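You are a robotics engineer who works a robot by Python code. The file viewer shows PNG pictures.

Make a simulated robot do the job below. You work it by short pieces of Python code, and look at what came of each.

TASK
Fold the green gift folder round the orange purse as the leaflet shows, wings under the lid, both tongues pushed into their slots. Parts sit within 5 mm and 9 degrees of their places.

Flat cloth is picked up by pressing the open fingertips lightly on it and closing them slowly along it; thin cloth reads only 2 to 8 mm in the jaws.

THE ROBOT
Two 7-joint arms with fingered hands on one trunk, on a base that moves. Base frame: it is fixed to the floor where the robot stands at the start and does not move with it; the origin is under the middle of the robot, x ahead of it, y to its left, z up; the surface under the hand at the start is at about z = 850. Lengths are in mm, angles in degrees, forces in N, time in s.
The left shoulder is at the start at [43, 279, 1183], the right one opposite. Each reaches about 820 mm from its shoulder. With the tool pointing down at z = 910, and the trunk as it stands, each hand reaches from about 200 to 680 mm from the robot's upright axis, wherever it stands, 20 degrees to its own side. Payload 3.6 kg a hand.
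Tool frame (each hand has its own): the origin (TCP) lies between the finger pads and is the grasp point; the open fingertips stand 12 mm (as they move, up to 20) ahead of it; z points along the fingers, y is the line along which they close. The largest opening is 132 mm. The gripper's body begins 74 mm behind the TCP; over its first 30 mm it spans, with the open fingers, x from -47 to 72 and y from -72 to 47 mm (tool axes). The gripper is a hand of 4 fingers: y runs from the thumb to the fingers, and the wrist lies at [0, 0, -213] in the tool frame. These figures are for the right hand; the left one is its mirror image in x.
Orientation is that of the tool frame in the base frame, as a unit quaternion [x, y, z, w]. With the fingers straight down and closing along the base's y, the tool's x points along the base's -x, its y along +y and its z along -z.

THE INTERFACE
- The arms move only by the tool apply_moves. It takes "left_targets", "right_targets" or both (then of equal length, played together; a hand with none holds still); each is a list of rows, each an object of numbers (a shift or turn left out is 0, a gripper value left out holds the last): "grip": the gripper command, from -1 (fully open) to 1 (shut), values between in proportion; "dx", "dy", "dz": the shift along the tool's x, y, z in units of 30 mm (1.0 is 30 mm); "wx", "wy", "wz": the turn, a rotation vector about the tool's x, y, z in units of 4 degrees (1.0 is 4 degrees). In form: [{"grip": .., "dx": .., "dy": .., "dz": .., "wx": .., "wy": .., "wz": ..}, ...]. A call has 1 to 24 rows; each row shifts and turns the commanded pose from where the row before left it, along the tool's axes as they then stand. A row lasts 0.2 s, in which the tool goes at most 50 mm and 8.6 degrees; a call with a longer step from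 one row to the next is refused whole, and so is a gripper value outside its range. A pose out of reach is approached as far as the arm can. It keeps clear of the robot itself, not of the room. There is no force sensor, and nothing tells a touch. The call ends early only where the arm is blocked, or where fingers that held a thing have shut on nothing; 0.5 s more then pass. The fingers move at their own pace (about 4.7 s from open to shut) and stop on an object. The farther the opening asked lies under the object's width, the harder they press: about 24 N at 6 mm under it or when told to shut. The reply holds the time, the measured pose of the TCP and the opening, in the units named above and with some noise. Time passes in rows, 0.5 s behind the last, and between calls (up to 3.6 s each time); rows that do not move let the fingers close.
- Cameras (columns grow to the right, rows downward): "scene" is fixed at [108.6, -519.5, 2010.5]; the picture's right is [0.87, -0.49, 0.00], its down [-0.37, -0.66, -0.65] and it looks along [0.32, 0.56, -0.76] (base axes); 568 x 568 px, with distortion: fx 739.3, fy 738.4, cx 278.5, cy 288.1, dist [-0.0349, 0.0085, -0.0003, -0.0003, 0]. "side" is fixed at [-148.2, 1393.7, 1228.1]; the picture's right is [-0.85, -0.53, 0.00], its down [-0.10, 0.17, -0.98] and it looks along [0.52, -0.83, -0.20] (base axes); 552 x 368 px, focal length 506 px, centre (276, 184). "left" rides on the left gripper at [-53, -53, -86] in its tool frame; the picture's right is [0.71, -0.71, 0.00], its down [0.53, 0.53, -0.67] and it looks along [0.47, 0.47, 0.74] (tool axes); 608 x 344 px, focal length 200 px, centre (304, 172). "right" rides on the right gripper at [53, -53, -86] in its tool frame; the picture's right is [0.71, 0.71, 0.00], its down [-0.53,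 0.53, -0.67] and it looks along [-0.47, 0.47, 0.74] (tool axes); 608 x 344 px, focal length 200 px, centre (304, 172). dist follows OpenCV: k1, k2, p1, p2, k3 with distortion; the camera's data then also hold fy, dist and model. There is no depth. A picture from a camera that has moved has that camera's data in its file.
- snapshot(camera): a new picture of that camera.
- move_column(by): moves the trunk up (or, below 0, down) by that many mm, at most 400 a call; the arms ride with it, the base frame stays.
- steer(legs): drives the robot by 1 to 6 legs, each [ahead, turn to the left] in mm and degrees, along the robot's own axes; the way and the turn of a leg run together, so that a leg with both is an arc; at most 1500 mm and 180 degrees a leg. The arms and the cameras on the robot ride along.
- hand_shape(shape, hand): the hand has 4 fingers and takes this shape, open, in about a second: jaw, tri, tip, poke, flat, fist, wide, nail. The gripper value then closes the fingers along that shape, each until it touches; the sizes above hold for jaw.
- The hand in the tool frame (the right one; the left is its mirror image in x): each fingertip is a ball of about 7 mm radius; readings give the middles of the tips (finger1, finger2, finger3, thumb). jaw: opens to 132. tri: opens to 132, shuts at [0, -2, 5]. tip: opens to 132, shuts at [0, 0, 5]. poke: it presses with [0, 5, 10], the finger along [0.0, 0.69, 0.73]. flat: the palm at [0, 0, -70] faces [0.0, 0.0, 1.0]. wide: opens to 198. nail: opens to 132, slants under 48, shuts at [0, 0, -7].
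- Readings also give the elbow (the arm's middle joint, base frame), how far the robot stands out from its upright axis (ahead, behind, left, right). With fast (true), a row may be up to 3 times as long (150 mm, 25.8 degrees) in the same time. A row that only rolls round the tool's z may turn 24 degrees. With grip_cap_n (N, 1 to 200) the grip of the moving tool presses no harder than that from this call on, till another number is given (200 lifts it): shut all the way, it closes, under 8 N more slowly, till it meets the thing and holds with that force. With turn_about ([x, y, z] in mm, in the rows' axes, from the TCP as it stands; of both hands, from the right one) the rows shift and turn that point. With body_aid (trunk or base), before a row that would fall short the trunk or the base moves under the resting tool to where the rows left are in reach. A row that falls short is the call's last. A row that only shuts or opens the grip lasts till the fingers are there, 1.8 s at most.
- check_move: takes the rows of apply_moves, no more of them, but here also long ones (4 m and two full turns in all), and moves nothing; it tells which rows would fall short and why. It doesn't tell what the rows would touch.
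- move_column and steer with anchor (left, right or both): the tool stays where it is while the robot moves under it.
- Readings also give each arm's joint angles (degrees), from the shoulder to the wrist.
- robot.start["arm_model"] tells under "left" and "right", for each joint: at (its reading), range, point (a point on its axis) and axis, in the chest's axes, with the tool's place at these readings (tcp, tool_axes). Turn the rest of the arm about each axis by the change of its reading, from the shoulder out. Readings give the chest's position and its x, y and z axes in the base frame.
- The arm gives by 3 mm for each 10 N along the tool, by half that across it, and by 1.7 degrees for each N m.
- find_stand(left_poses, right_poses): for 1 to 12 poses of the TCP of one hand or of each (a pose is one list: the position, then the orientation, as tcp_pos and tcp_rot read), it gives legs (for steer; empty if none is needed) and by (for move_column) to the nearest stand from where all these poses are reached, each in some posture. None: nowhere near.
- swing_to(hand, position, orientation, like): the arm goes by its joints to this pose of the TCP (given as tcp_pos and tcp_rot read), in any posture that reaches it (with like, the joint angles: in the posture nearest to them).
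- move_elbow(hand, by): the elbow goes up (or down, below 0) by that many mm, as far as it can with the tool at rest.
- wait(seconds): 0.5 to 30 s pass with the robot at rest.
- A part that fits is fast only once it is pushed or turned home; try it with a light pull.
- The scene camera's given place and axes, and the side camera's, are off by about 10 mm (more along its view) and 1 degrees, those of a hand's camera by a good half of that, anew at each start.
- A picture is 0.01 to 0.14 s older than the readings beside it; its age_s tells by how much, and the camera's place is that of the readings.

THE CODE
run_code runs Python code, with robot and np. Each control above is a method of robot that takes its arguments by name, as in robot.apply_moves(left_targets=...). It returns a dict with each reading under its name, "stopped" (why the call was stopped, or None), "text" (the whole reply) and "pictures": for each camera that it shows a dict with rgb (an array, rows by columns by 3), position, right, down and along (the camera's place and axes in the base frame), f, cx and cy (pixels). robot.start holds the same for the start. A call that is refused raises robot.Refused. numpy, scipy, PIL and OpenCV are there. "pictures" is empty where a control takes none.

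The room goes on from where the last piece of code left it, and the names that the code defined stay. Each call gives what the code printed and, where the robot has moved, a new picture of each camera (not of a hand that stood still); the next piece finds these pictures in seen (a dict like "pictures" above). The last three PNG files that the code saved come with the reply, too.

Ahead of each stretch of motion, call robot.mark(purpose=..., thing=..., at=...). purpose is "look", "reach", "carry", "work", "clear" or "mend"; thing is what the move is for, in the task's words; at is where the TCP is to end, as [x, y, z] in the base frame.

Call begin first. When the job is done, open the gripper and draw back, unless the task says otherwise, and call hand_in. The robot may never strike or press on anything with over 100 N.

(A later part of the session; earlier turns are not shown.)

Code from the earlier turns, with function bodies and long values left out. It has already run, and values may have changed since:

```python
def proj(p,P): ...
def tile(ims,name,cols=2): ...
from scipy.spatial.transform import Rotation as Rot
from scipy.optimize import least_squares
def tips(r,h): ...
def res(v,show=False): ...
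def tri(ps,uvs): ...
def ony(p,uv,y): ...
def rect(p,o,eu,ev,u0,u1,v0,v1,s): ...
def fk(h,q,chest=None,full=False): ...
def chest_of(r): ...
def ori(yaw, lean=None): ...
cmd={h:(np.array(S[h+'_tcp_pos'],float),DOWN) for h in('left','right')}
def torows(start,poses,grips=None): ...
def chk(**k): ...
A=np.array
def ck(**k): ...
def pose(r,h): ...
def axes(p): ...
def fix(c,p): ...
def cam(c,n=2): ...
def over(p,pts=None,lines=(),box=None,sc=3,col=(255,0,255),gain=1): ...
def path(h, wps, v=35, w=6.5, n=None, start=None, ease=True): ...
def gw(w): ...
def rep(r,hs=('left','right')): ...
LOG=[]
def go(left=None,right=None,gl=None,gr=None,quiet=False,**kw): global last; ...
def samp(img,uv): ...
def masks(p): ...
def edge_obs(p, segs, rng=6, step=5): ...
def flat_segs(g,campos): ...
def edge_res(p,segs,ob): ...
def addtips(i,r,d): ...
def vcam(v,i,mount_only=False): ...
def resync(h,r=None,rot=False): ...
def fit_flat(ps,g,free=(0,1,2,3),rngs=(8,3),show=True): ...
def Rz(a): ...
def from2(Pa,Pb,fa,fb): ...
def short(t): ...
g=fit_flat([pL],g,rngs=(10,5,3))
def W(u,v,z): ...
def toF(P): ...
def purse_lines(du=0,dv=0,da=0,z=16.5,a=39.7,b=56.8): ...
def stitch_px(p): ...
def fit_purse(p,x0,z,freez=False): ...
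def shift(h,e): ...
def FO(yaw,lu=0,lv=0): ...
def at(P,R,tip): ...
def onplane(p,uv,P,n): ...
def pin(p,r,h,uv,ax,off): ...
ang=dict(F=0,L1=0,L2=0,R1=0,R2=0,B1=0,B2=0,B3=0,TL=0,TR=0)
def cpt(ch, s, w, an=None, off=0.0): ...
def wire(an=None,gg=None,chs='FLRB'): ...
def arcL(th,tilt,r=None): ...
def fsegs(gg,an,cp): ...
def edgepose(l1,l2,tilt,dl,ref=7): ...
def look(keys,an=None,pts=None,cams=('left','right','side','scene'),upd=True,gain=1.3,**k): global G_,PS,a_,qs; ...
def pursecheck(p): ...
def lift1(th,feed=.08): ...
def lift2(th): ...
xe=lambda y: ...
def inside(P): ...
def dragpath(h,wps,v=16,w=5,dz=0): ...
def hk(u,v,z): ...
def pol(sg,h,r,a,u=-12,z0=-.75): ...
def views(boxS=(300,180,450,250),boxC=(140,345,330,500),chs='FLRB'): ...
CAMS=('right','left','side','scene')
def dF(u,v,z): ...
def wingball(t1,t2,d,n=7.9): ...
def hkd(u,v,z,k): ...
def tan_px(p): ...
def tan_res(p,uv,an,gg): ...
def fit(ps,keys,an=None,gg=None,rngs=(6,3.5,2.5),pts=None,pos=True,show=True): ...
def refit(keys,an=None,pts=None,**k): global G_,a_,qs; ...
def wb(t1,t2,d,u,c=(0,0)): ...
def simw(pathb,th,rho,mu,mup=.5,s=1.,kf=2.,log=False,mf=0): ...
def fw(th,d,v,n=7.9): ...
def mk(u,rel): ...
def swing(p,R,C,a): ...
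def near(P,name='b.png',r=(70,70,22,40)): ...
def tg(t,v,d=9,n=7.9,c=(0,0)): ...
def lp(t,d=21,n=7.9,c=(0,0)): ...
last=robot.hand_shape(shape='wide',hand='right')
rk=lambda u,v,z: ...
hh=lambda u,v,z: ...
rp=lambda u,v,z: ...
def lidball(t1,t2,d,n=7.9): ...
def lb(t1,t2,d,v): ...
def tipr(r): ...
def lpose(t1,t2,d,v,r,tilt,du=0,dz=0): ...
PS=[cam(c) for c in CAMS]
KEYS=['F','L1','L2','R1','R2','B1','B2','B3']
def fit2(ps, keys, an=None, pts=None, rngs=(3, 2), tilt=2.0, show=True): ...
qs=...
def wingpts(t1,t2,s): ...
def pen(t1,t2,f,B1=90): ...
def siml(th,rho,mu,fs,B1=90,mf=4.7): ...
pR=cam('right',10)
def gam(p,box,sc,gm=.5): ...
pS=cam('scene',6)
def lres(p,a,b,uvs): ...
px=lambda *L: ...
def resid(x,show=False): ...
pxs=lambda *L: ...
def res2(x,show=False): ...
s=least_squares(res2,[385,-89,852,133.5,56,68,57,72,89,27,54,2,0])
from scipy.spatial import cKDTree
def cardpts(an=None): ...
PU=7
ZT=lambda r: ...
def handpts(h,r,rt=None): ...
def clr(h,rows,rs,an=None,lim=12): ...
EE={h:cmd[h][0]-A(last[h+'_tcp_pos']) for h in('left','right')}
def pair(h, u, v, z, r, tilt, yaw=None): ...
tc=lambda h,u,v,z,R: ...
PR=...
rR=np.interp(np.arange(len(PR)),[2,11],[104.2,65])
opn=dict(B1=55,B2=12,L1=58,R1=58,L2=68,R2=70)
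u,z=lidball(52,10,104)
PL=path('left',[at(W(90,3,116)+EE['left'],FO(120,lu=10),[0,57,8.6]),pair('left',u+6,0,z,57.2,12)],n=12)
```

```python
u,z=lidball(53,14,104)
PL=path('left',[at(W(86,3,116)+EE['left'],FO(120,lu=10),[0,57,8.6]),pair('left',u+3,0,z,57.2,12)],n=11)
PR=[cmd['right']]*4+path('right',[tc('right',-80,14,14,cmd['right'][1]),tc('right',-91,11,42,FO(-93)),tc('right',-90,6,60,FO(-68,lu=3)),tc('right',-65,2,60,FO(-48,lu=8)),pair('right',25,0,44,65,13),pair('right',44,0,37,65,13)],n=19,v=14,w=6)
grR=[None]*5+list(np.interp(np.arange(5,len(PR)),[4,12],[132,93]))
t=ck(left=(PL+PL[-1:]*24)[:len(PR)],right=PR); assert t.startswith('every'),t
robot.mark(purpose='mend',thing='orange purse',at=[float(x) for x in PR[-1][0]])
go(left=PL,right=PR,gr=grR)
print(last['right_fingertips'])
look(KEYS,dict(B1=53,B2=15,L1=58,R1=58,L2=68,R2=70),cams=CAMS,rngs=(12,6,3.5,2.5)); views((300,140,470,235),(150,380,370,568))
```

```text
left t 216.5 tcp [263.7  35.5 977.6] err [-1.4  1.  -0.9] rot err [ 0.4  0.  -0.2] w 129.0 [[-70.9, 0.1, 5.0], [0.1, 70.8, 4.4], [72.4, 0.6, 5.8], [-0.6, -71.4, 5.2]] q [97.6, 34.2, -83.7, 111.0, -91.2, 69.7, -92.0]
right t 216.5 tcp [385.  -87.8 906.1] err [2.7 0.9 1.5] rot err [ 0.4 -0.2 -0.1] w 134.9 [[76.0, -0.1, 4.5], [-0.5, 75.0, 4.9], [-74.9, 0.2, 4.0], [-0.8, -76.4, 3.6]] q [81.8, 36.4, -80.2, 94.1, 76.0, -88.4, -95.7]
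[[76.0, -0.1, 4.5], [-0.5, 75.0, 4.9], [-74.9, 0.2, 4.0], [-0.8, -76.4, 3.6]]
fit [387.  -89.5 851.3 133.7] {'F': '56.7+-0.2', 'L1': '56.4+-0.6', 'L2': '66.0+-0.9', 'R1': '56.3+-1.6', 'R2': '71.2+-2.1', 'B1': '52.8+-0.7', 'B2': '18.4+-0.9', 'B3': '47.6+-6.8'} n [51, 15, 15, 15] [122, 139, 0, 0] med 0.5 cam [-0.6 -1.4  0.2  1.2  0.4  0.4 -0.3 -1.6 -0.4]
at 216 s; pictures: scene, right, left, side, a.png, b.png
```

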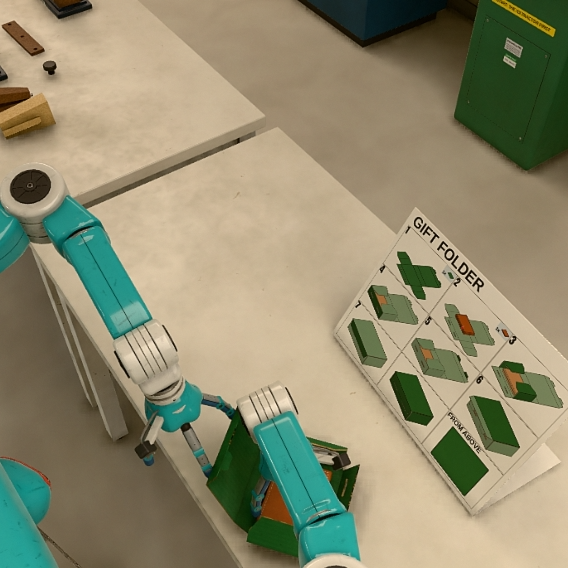

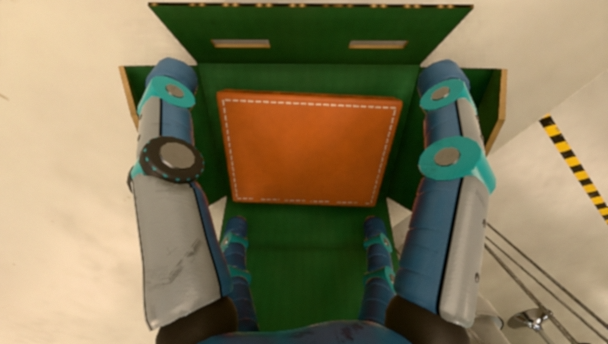

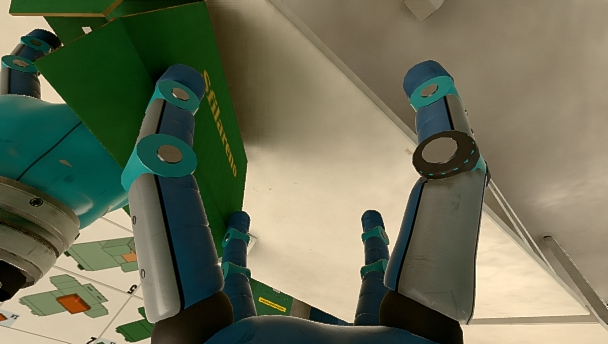

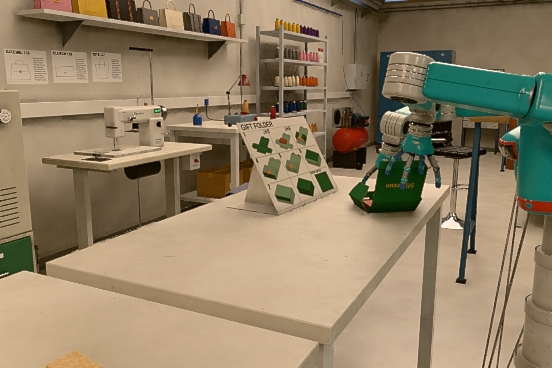

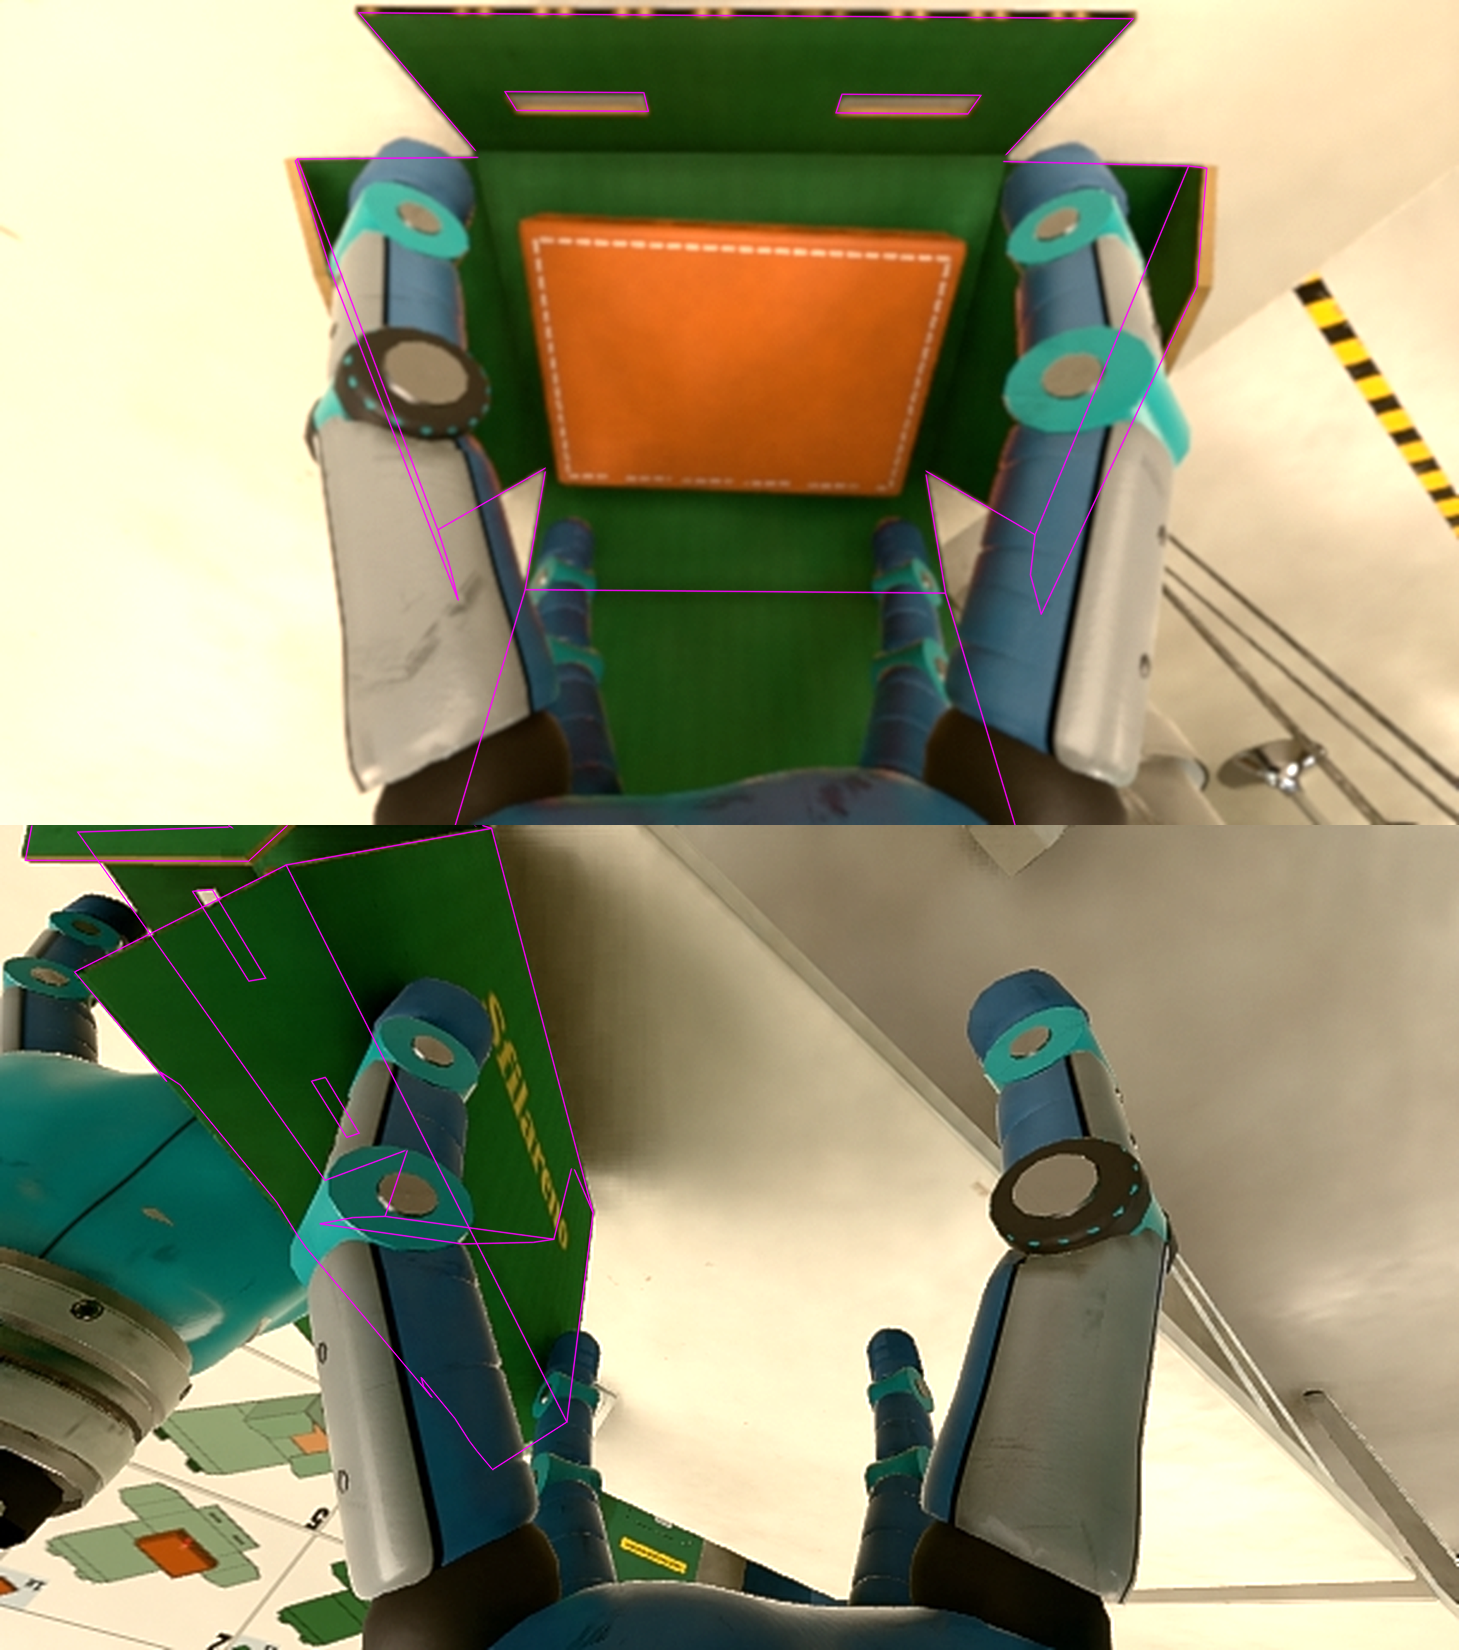

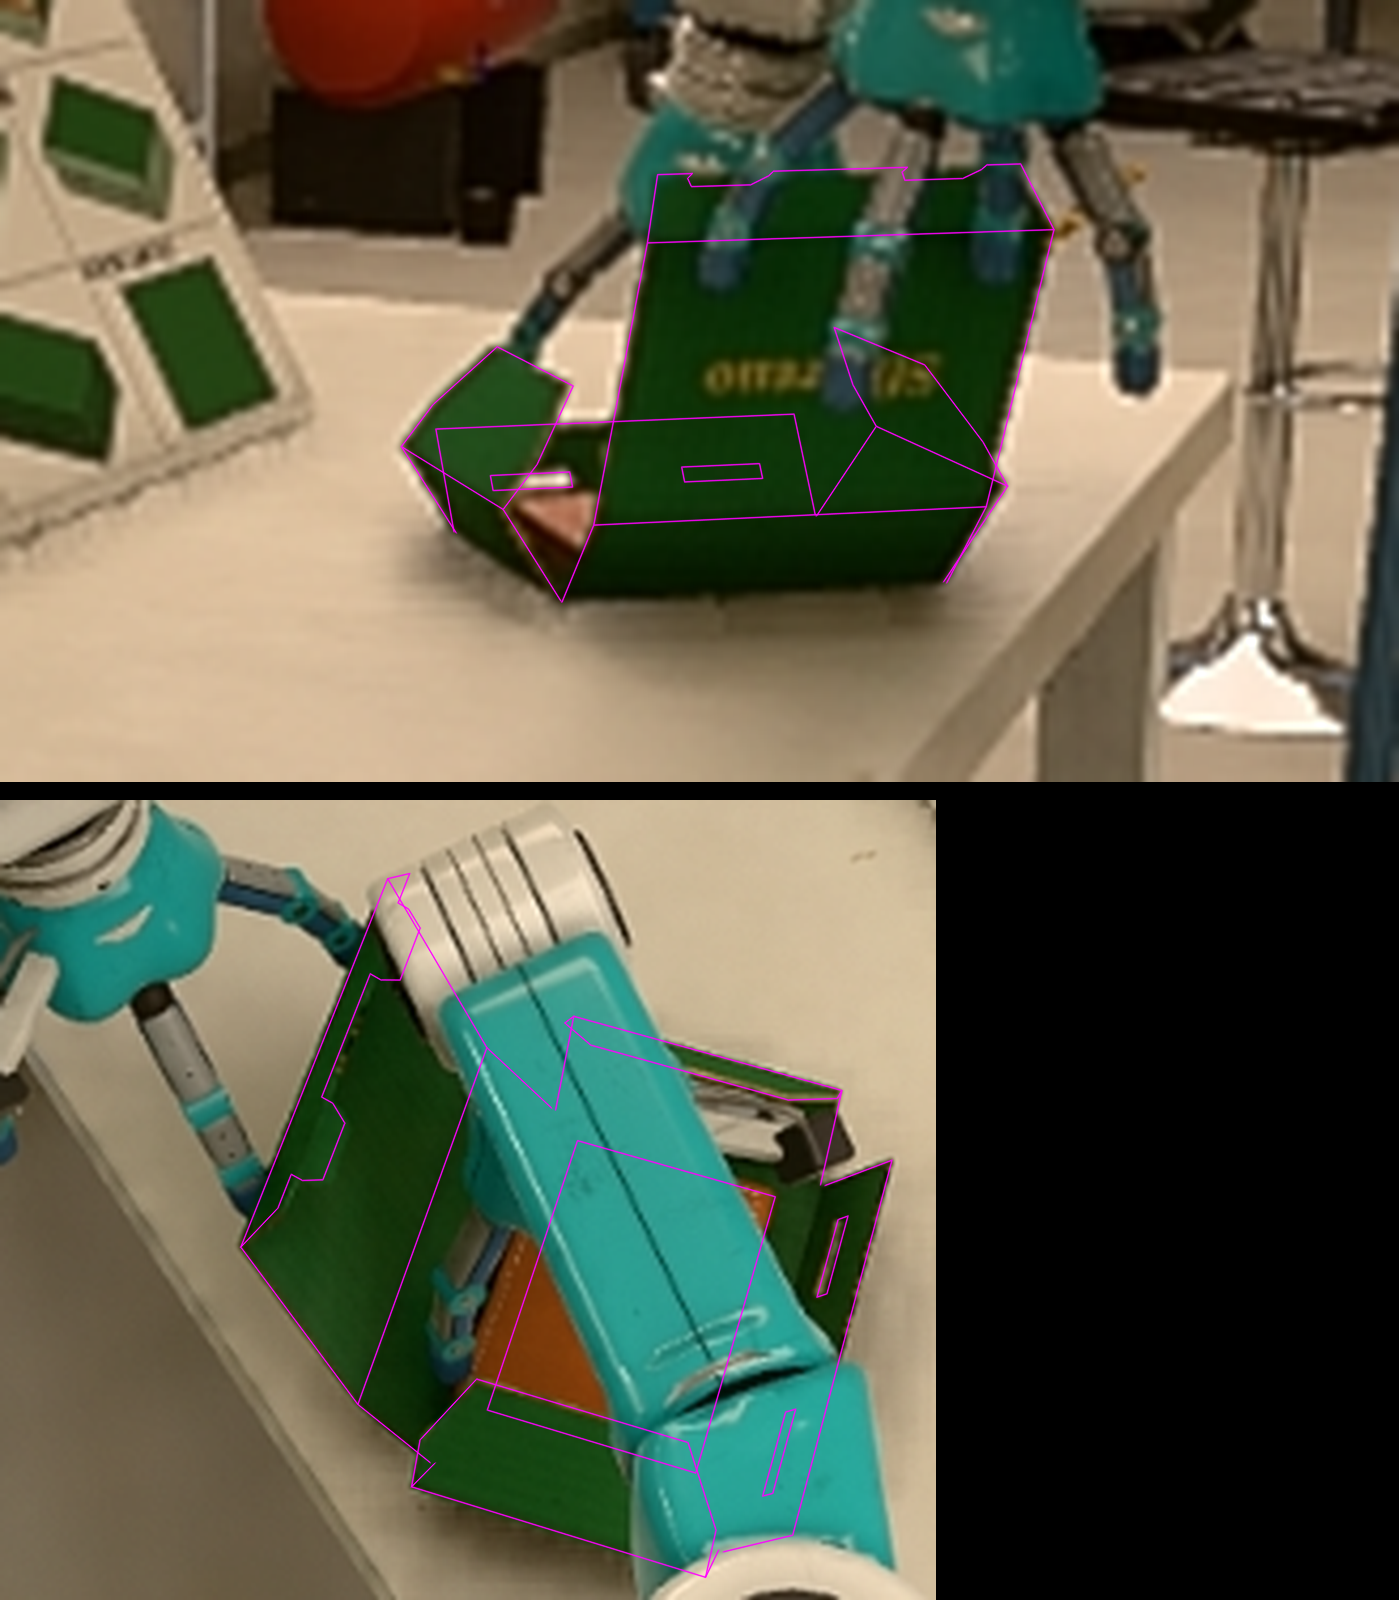

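```python
pursecheck(qs[0]); fit_purse(qs[0],[g[0],g[1],g[3]],g[2]+16.8,True)
print(toF(tips(last,'right')).round(1)); print(toF(tips(last,'left')).round(1))
def balls(q,Ps,r=7):
    L=[]
    for P in Ps:
        d=P-q['position']; d/=np.linalg.norm(d); a=np.cross(d,[0,0,1.]); a/=np.linalg.norm(a); b=np.cross(d,a)
        L.append([P+r*(a*np.cos(t)+b*np.sin(t)) for t in np.linspace(0,2*np.pi,25)])
    return L
TT=np.r_[tips(last,'left'),tips(last,'right')]
tile([over(q,lines=balls(q,TT),sc=2.4,gain=1.3) for q in PS[:2]],'a.png',1)
tile([over(qs[2],lines=balls(qs[2],TT),box=(340,130,460,220),sc=8,gain=1.3),over(qs[3],lines=balls(qs[3],TT),box=(130,380,330,540),sc=5,gain=1.3)],'b.png',1)
for r,c in LOG[-8:]: print(r['t'],r['left_gripper_width'],r['left_fingertips'][1],r['right_gripper_width'],r['right_fingertips'][1])
```

```text
purse [382.36 -83.91 131.54] 652 0.4
purse offset [ 7.2 -0.5] -2.1
purse [382.54 -84.14 131.53 869.01] 652 0.37
[[-50.8  54.   62.1]
 [ 53.6  52.8  37.8]
 [ 53.4 -52.7  39.5]
 [-50.4 -54.3  63.6]]
[[125.4  52.9 131.4]
 [125.7 -47.3 132.4]
 [224.  -48.9 110.6]
 [223.5  53.6 110.9]]
193.6 196.1 [0.2, 104.2, -17.1] 196.6 [0.3, 103.7, -18.1]
196.5 196.2 [0.4, 104.1, -17.7] 196.7 [0.3, 103.4, -17.1]
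197.8 196.2 [0.0, 104.9, -18.0] 196.0 [-0.4, 104.2, -18.6]
200.9 196.5 [-0.5, 104.5, -19.2] 195.8 [-0.1, 104.6, -17.2]
204.1 196.0 [-0.1, 103.9, -18.6] 196.3 [-0.5, 104.1, -18.2]
207.9 196.5 [0.0, 104.7, -18.9] 196.6 [-0.2, 103.9, -16.7]
210.6 126.7 [0.5, 57.1, 8.6] 196.2 [-0.1, 104.9, -18.1]
216.5 129.0 [0.1, 70.8, 4.4] 134.9 [-0.5, 75.0, 4.9]
at 216 s; pictures: a.png, b.png
```

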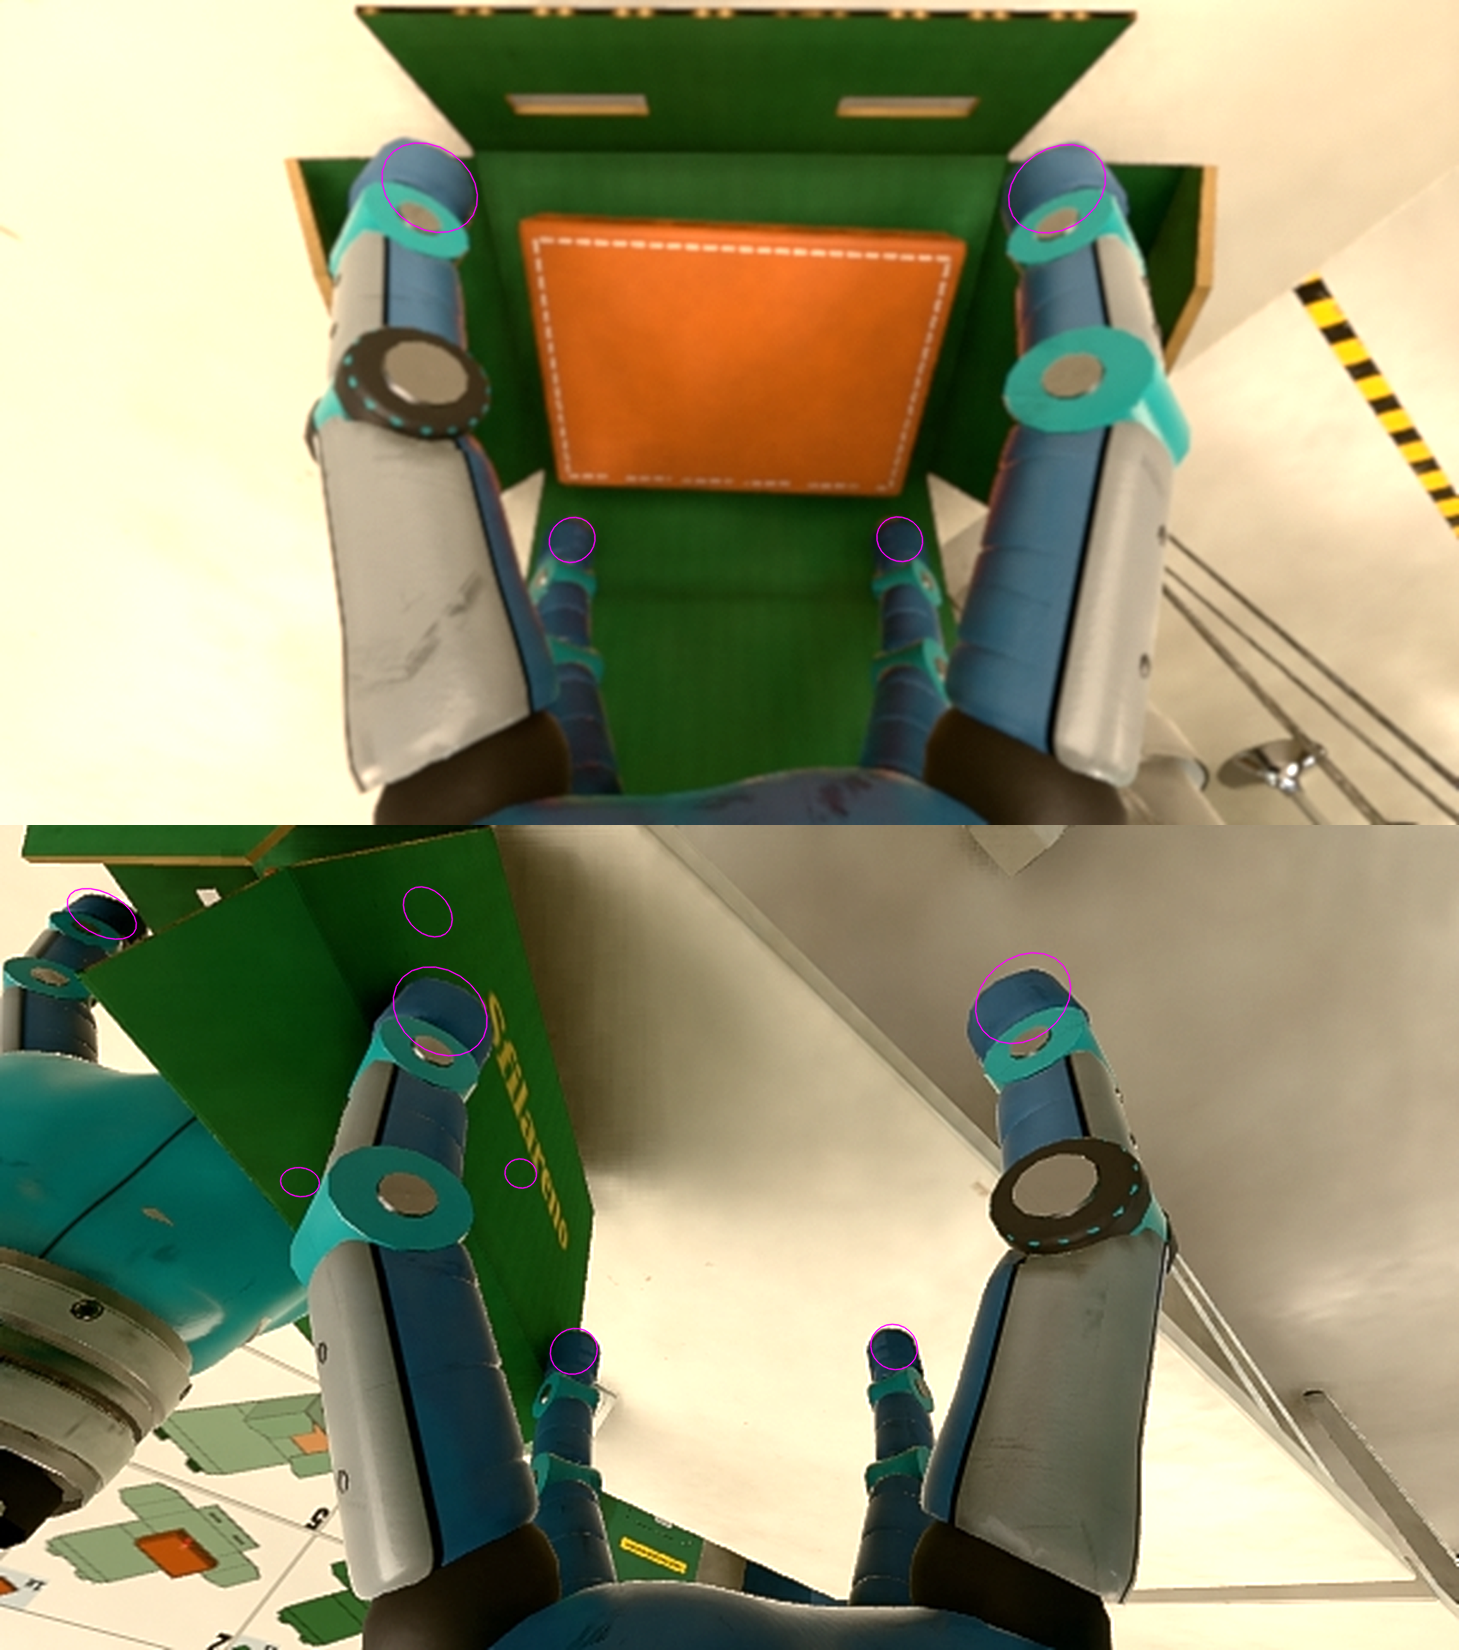

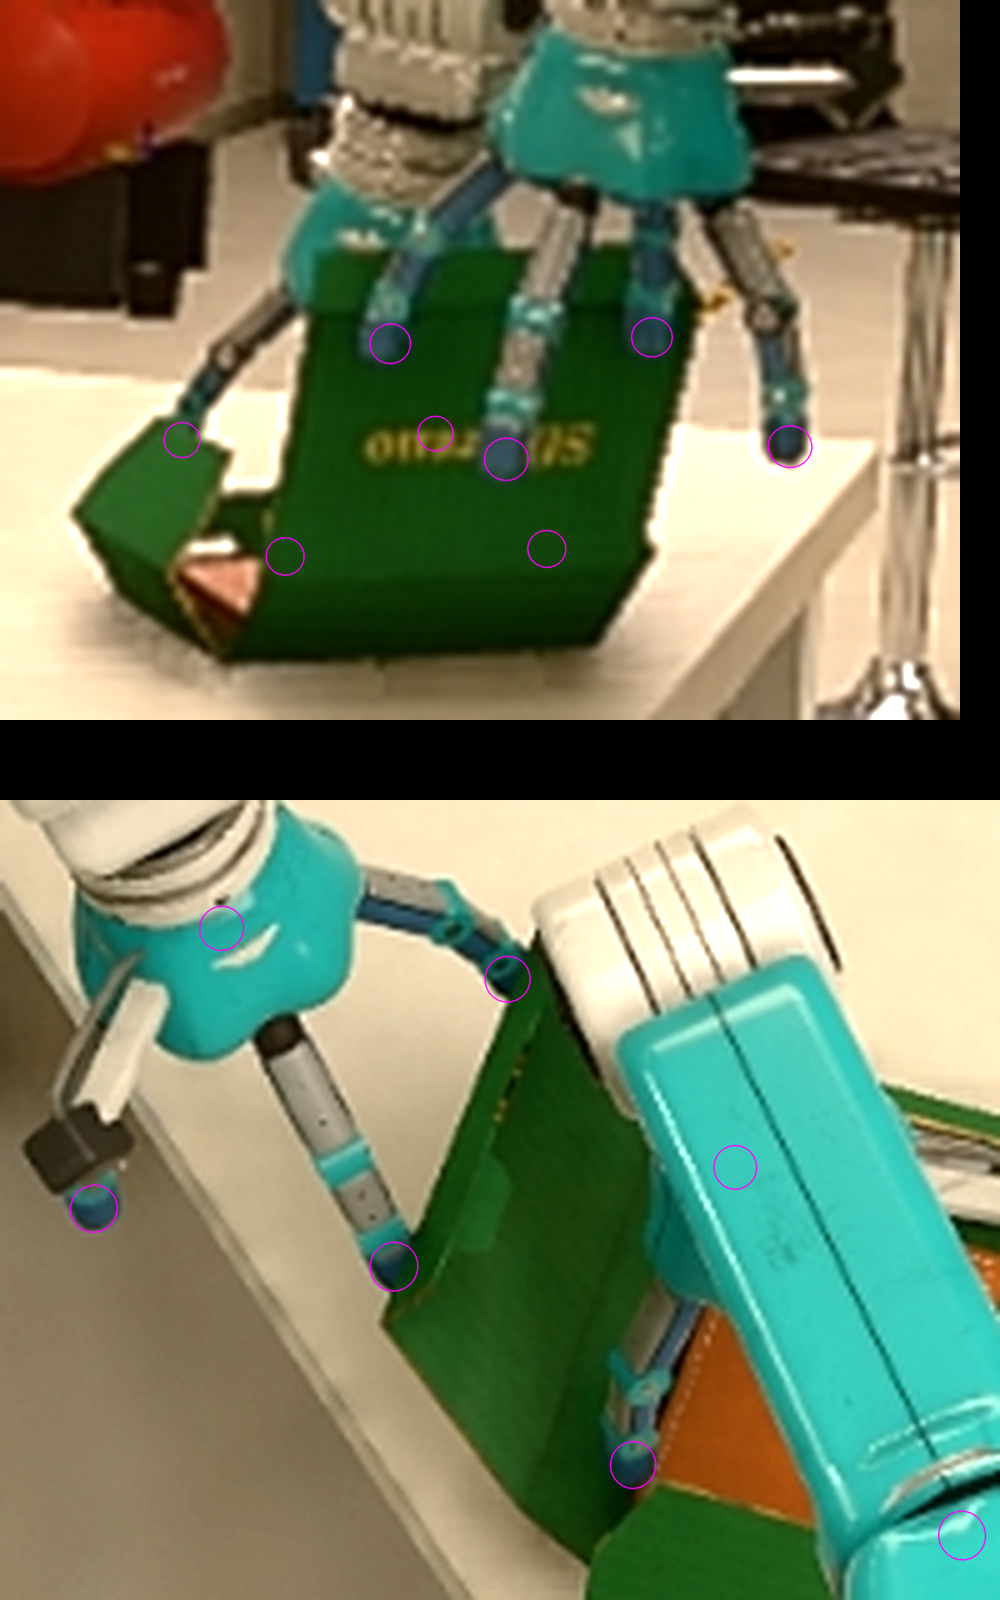

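```python
def siml(th,rho,mu,B1f,mf=4.7,fs=np.arange(104,180.1,.25)):
    K=2.15*np.pi/180; th=A(th,float); Fn=0; out=[]; q=np.linspace(-1,1,21); DA,DB=np.meshgrid(q,q); kf=4.; scm=0
    H=lambda b:A([55.9+44.1*np.cos(np.radians(b)),0,-.75+44.1*np.sin(np.radians(b))])
    for f0,f in zip(fs[:-1],fs[1:]):
        B1=B1f(f); th0=th.copy(); _,s0,_=pen(*th,f,B1); P0=A(wingpts(*th,s0)); r=P0-H(B1); dl=np.radians(f-f0)*A([-r[2],0,r[0]])+H(B1)-H(B1f(f0))
        for it in range(3):
            for sc in(2,1,.4,.1,.02):
                T1=th[0]+DA*sc;T2=th[1]+DB*sc*1.5; p,s_,c_=pen(T1,T2,f,B1); u,v,z=wingpts(T1,T2,s0)
                E=K*(.5*(T1-rho[0])**2+.5*(T2-rho[1])**2+mf*(abs(T1-th0[0])+abs(T2-th0[1])))+.5*kf*np.maximum(p,0)**2+mu*Fn*np.sqrt(dl[0]**2+(v-P0[1])**2+(z-P0[2]-dl[2])**2)
                i=np.unravel_index(E.argmin(),E.shape); th=A([T1[i],T2[i]])
            Fn=.5*Fn+.5*kf*max(p[i],0)
        scm=max(scm,c_[i])
        if abs(f%10)<1e-6 and f>=120: out.append('f%.0f:(%.0f,%.0f F%.1f)'%(f,*th,Fn))
        if c_[i]>51.8: out.append('ESCAPE at %.0f'%f); break
    return ' '.join(out)+' scmax %.0f'%scm
for nm,B1f in(('lip',lambda f:np.interp(f,[115,133,148,158,165,180],[70,72,77,82,88,90])),('low',lambda f:np.interp(f,[115,133,148,158,165,180],[66,66,70,78,88,90])),('face',lambda f:88)):
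  for mu in(.15,.35,.6):
    for th in([56.4,66],[62,69]): print(nm,mu,th,siml(th,[57.5,65],mu,B1f))
```

```text
lip 0.15 [56.4, 66] f120:(56,66 F0.0) f130:(56,68 F1.4) f140:(58,86 F2.1) f150:(70,91 F1.7) f160:(76,93 F1.6) f170:(78,97 F1.6) f180:(81,98 F1.5) scmax 43
lip 0.15 [62, 69] f120:(62,69 F0.0) f130:(62,69 F0.0) f140:(62,84 F1.9) f150:(70,91 F1.7) f160:(76,93 F1.6) f170:(78,97 F1.6) f180:(81,98 F1.5) scmax 30
lip 0.35 [56.4, 66] f120:(56,66 F0.0) f130:(56,68 F2.0) f140:(48,89 F4.2) f150:(47,102 F3.4) f160:(63,103 F1.8) f170:(71,102 F1.9) f180:(75,103 F1.8) scmax 43
lip 0.35 [62, 69] f120:(62,69 F0.0) f130:(62,69 F0.0) f140:(57,86 F3.2) f150:(58,97 F2.7) f160:(67,100 F2.0) f170:(73,101 F1.9) f180:(75,103 F1.8) scmax 30
lip 0.6 [56.4, 66] f120:(56,66 F0.0) f130:(56,68 F2.3) f140:(45,89 F6.4) f150:(39,103 F5.7) f160:(39,112 F4.4) f170:(41,118 F3.6) f180:(42,121 F3.2) scmax 43
lip 0.6 [62, 69] f120:(62,69 F0.0) f130:(62,69 F0.0) f140:(54,87 F5.0) f150:(51,100 F4.5) f160:(52,108 F3.3) f170:(56,112 F2.8) f180:(58,114 F2.5) scmax 31
low 0.15 [56.4, 66] f120:(56,66 F0.0) f130:(56,66 F0.0) f140:(56,84 F2.1) f150:(68,90 F1.7) f160:(76,92 F1.5) f170:(78,96 F1.6) f180:(81,98 F1.6) scmax 43
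low 0.15 [62, 69] f120:(62,69 F0.0) f130:(62,69 F0.0) f140:(62,81 F1.8) f150:(68,90 F1.7) f160:(76,92 F1.5) f170:(78,96 F1.6) f180:(81,98 F1.6) scmax 30
low 0.35 [56.4, 66] f120:(56,66 F0.0) f130:(56,66 F0.0) f140:(49,85 F3.8) f150:(48,100 F3.3) f160:(63,102 F1.7) f170:(72,102 F1.9) f180:(75,103 F1.8) scmax 43
low 0.35 [62, 69] f120:(62,69 F0.0) f130:(62,69 F0.0) f140:(58,83 F2.9) f150:(58,95 F2.7) f160:(68,99 F1.9) f170:(74,100 F1.8) f180:(76,102 F1.8) scmax 30
low 0.6 [56.4, 66] f120:(56,66 F0.0) f130:(56,66 F0.0) f140:(47,85 F5.6) f150:(40,101 F5.5) f160:(41,111 F4.1) f170:(45,116 F3.3) f180:(48,119 F3.0) scmax 43
low 0.6 [62, 69] f120:(62,69 F0.0) f130:(62,69 F0.0) f140:(56,83 F4.3) f150:(52,98 F4.3) f160:(54,107 F3.2) f170:(59,109 F2.6) f180:(61,112 F2.4) scmax 31
face 0.15 [56.4, 66] f120:(53,72 F3.7) f130:(51,89 F3.3) f140:(61,93 F2.7) f150:(67,96 F2.4) f160:(72,97 F2.1) f170:(78,97 F1.5) f180:(81,98 F1.6) scmax 44
face 0.15 [62, 69] f120:(57,73 F3.7) f130:(54,88 F3.1) f140:(61,93 F2.7) f150:(67,96 F2.4) f160:(72,97 F2.1) f170:(78,97 F1.5) f180:(81,98 F1.6) scmax 36
face 0.35 [56.4, 66] f120:(54,71 F4.9) f130:(46,89 F6.5) f140:(42,100 F5.3) f150:(42,108 F4.0) f160:(62,104 F1.9) f170:(68,104 F1.8) f180:(73,104 F1.8) scmax 43
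face 0.35 [62, 69] f120:(59,73 F5.1) f130:(54,87 F5.2) f140:(52,98 F4.1) f150:(53,104 F3.1) f160:(61,104 F1.8) f170:(68,104 F1.8) f180:(73,104 F1.8) scmax 32
face 0.6 [56.4, 66] f120:(55,70 F5.8) f130:(46,85 F11.9) f140:(40,99 F10.0) f150:(35,108 F7.4) f160:(33,114 F5.8) f170:(31,120 F5.0) f180:(28,125 F4.7) scmax 44
face 0.6 [62, 69] f120:(60,72 F5.9) f130:(55,84 F9.8) f140:(50,97 F7.9) f150:(47,105 F5.7) f160:(46,111 F4.4) f170:(46,116 F3.5) f180:(46,120 F3.2) scmax 33
at 216 s; pictures: none, as the robot has not moved
```

```python
g[:4]=[386.6,-89.4,851,133.7]; ang.update(B3=55)
EE={h:.5*EE[h]+.5*(cmd[h][0]-A(last[h+'_tcp_pos'])) for h in EE}; print(EE)
ZT=lambda r:np.interp(r,[45,57.2,64.3,71.3,75.5,85,95,104.2],[9.8,8.7,7.3,5.2,4.1,-1.2,-8.5,-17.7])
PR=path('right',[pair('right',u,0,z,75.2,13) for u,z in((59,31),(61.5,23.5),(60.3,18.5),(57,14),(52,7.6))],v=5.5)
t=ck(right=PR); assert t.startswith('every'),t
robot.mark(purpose='mend',thing='orange purse',at=[float(x) for x in PR[-1][0]])
go(right=PR)
look(KEYS,cams=CAMS); pursecheck(qs[0]); print(toF(tips(last,'right')).round(1))
```

```text
{'left': array([ 0.83137643, -1.67673806,  0.64175151]), 'right': array([-2.79287739, -0.47973148, -1.11411297])}
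right t 218.8 tcp [385.8 -88.6 877.1] err [2.8 0.5 3.6] rot err [0.8 0.2 0. ] w 137.7 [[77.2, 0.1, 2.7], [-0.2, 76.8, 2.7], [-78.0, 0.3, 2.4], [0.7, -76.1, 2.4]] q [79.2, 35.1, -81.6, 92.1, 73.6, -85.9, -96.4]
fit [384.9 -89.5 851.2 133.7] {'F': '58.1+-0.3', 'L1': '57.5+-0.4', 'L2': '63.7+-0.7', 'R1': '57.5+-1.5', 'R2': '68.6+-1.6', 'B1': '51.8+-0.8', 'B2': '21.3+-1.2', 'B3': '48.4+-2.2'} n [39, 19, 20, 20] [126, 126, 0, 0] med 0.52 cam [-1.  -3.7  0.7  0.2 -0.   0.8 -0.4 -1.9 -0.6]
purse [384.87 -88.4  133.9 ] 693 0.4
purse offset [ 0.8 -0.7] 0.2
[[-53.9  53.4  34.5]
 [ 52.6  52.9  11.3]
 [ 53.7 -56.2  12.1]
 [-53.5 -54.6  35.5]]
at 219 s; pictures: scene, right, side, a.png
```

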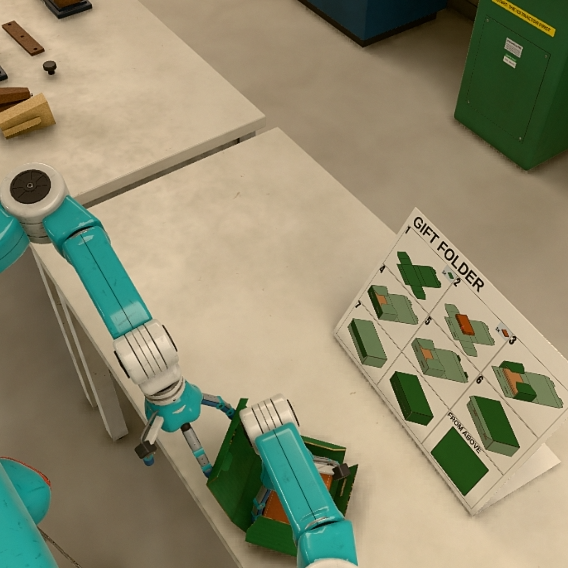

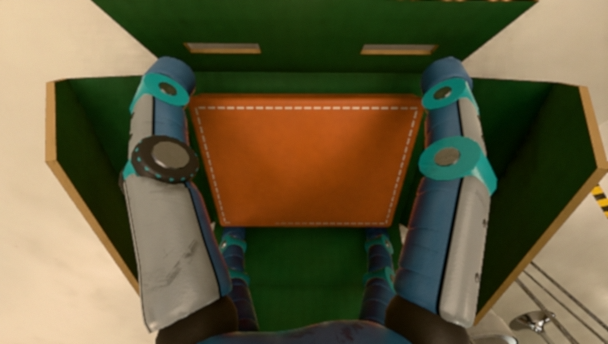

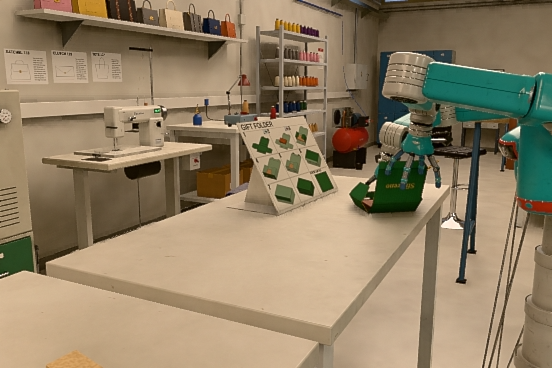

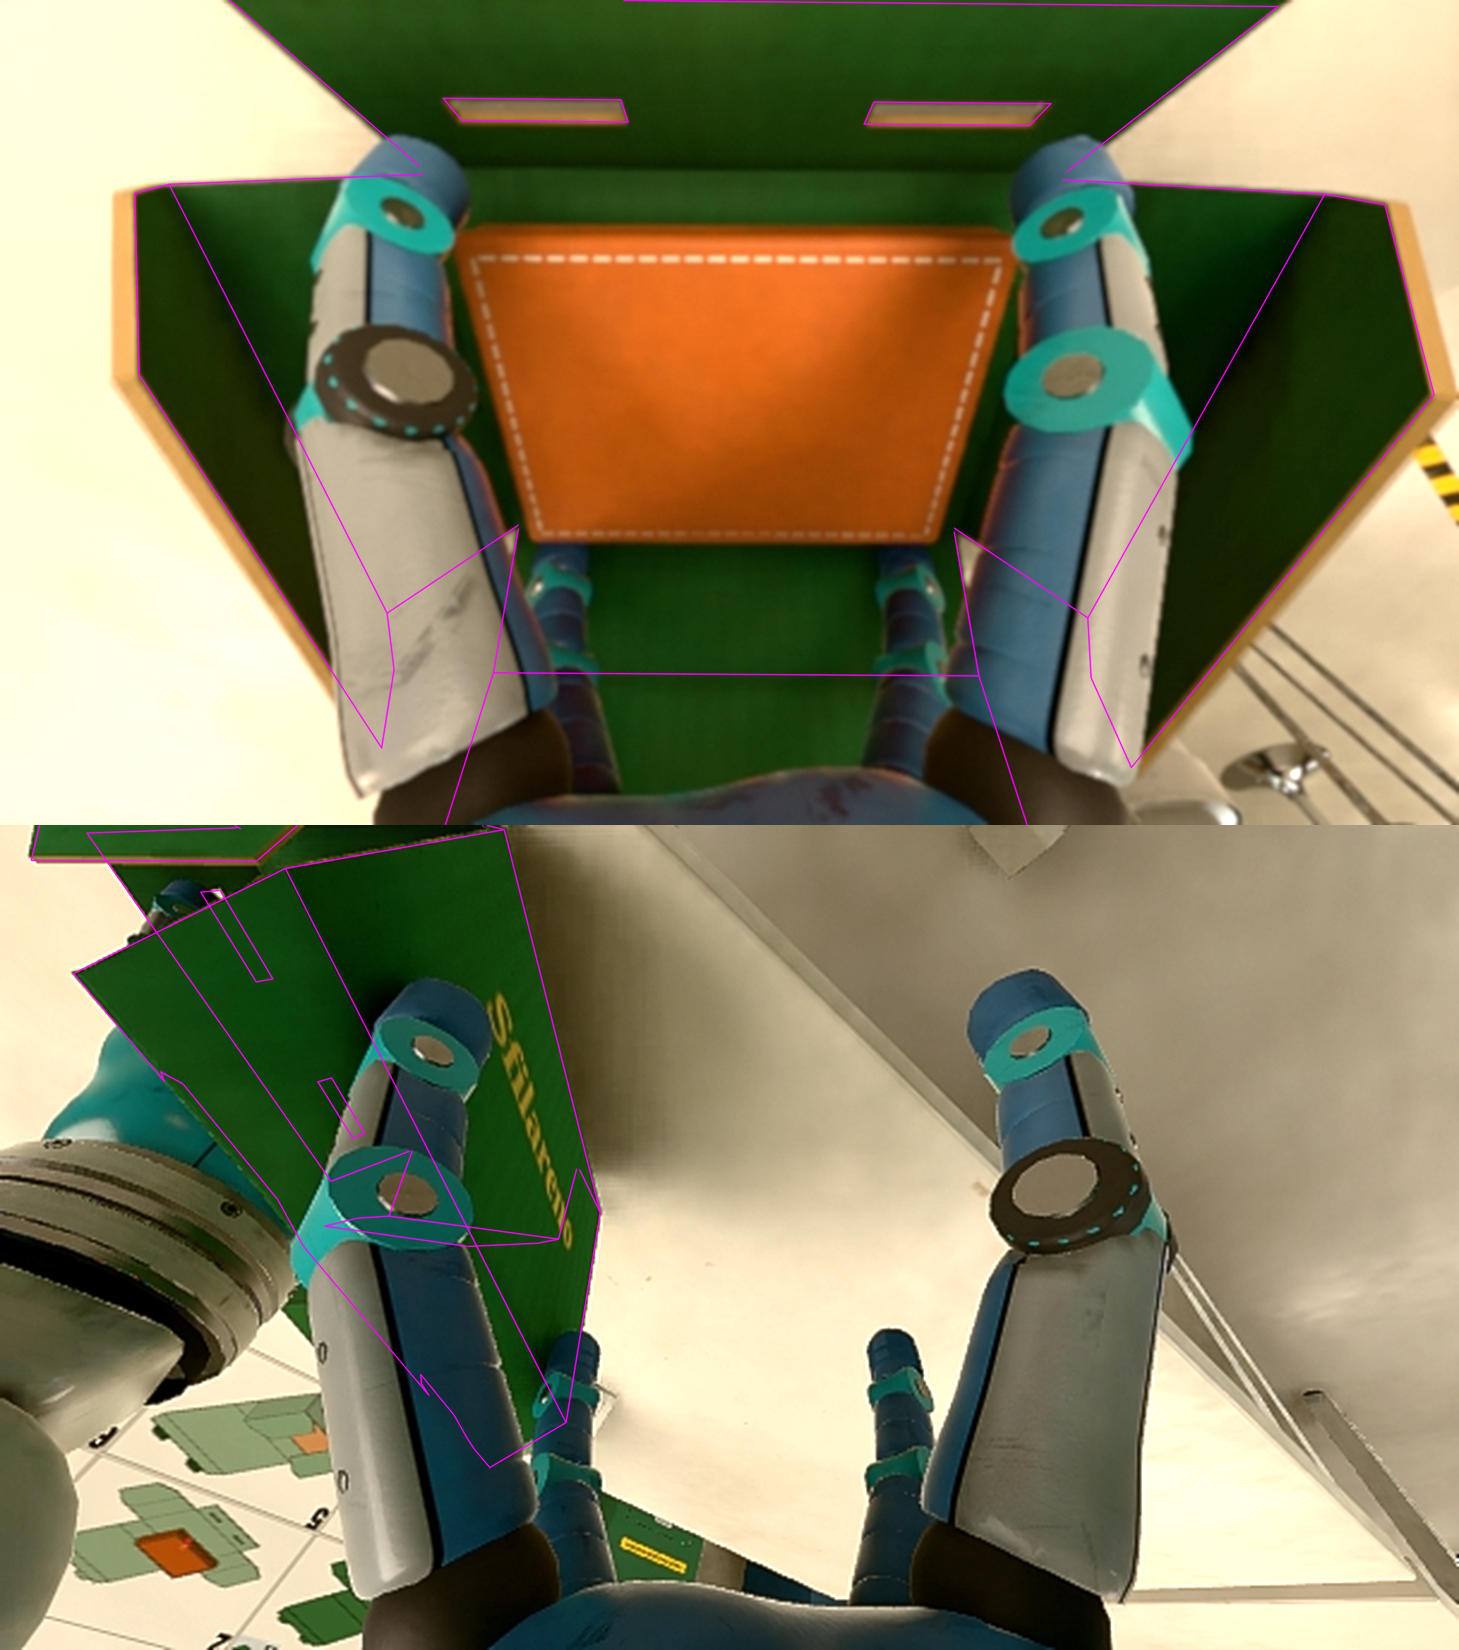

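```python
g[:4]=[385.2,-88.6,851,133.7]; PU=.8; ang.update(F=57,L1=57,L2=65,R1=57,R2=70,B1=52.3,B2=20,B3=55)
Rw=FO(-90,lu=-4)
P1=path('right',[pair('right',u,0,z,75.2,13) for u,z in((52,12.5),(54.5,20),(53,34))]+[tc('right',-12,0,78,FO(-50,lu=8)),tc('right',-24,0,94,FO(-66,lu=2)),tc('right',-26,0,88,FO(-83,lu=-2)),tc('right',-25,0,74,Rw),tc('right',-24,0,54,Rw)],v=11,w=7)
n=len(P1); print(n); k0=5
rR=np.interp(np.arange(n),[k0+1,k0+8],[75.2,104.2]); gr1=[None]*k0+list(np.interp(np.arange(k0,n),[k0-1,k0+5],[93,132]))
clr('right',P1,rR); clr('right',P1,np.interp(np.arange(n),[k0-1,k0+3],[75.2,104.2])); print(ck(right=P1))
P2=path('right',[tc('right',-24,0,19,Rw)],n=4); clr('right',P2,104.2,dict(L1=68,L2=77,R1=68,R2=80))
```

```text
17
right 0:f3-purse -0.6 tab6.9 | 1:f2-purse 2.7 | 2:f2-purse 6.6 | 3:th-R2 7.4 | 4:th-R2 11.9 | 5:f3-R2 6.5 | 6:f3-R2 3.7 | 7:f3-R2 -4.7 | 8:f3-R2 7.8 | 9:f3-R2 16.7 | 10:f1-L2 20.9 | 11:f1-L2 22.8 | 12:f2-lid 21.7 | 13:f2-lid 16.5 | 14:f2-lid 13.8 | 15:f1-L2 9.3 | 16:f1-L2 5.4
right 0:f3-purse -0.6 tab6.9 | 1:f2-purse 2.7 | 2:f2-purse 6.6 | 3:th-R2 7.4 | 4:th-R2 11.9 | 5:f3-R2 4.0 | 6:f3-R2 -1.7 | 7:f3-R2 11.1 | 8:f2-lid 25.3 | 9:f2-lid 24.6 | 10:f2-lid 22.7 | 11:f2-lid 21.3 | 12:f2-lid 19.3 | 13:f2-lid 16.5 | 14:f2-lid 13.8 | 15:f1-L2 9.3 | 16:f1-L2 5.4
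every row is in reach
right 0:f3-R2 -9.8 | 1:f3-R2 -7.8 | 2:f2-lid -6.4 | 3:f1-L2 -2.7
at 219 s; pictures: scene, side
```

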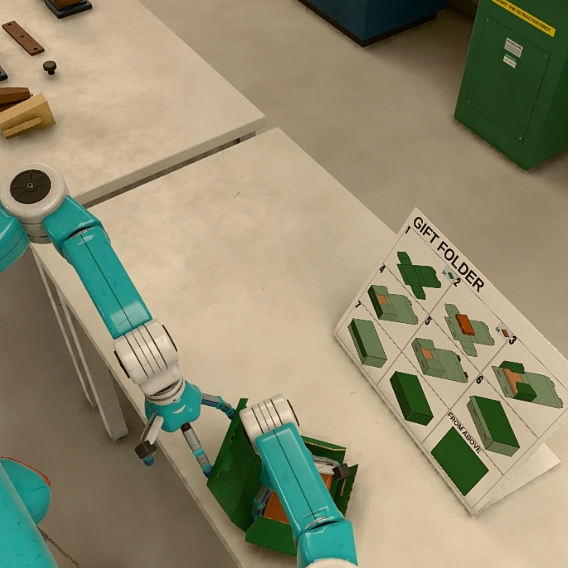

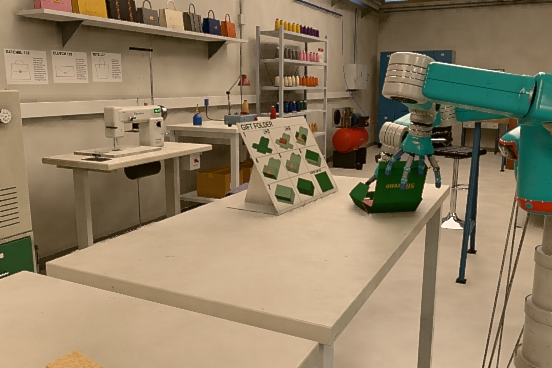

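```python
P1=path('right',[pair('right',u,0,z,75.2,13) for u,z in((52,12.5),(54.5,20),(53,34))]+[tc('right',-9,1,82,FO(-45,lu=8)),tc('right',-22,1,98,FO(-60,lu=2)),tc('right',-26,0,92,FO(-80,lu=-2)),tc('right',-25,0,76,Rw),tc('right',-24,0,54,Rw)],v=11,w=7)
n=len(P1); k0=7
gr1=[None]*k0+list(np.interp(np.arange(k0,n),[k0-1,k0+5],[93,132]))
clr('right',P1,np.interp(np.arange(n),[k0+1,k0+8],[75.2,104.2])); clr('right',P1,np.interp(np.arange(n),[k0-1,k0+3],[75.2,104.2]))
P2=path('right',[tc('right',-24,0,19,Rw)],n=4,start=P1[-1])
t=ck(right=P1+P2); assert t.startswith('every'),t
```

```text
right 0:f3-purse -0.6 tab6.9 | 1:f2-purse 2.6 | 2:f2-purse 6.4 | 3:th-R2 7.3 | 4:th-R2 9.6 | 5:f3-R2 11.1 | 6:f3-R2 9.4 | 7:f3-R2 4.0 | 8:f3-R2 5.9 | 9:f3-R2 10.9 | 10:f3-R2 15.1 | 11:f1-L2 17.7 | 12:f1-L2 19.1 | 13:f1-L2 18.2 | 14:f1-L2 15.8 | 15:f2-lid 13.8 | 16:f1-L2 9.3 | 17:f1-L2 5.4
right 0:f3-purse -0.6 tab6.9 | 1:f2-purse 2.6 | 2:f2-purse 6.4 | 3:th-R2 7.3 | 4:th-R2 9.6 | 5:f3-R2 11.1 | 6:f3-R2 9.4 | 7:f3-R2 0.7 | 8:f3-R2 13.0 | 9:f3-R2 27.5 | 10:f2-lid 26.4 | 11:f2-lid 24.4 | 12:f2-lid 22.6 | 13:f2-lid 19.2 | 14:f2-lid 16.4 | 15:f2-lid 13.8 | 16:f1-L2 9.3 | 17:f1-L2 5.4
at 219 s; pictures: scene, side
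```

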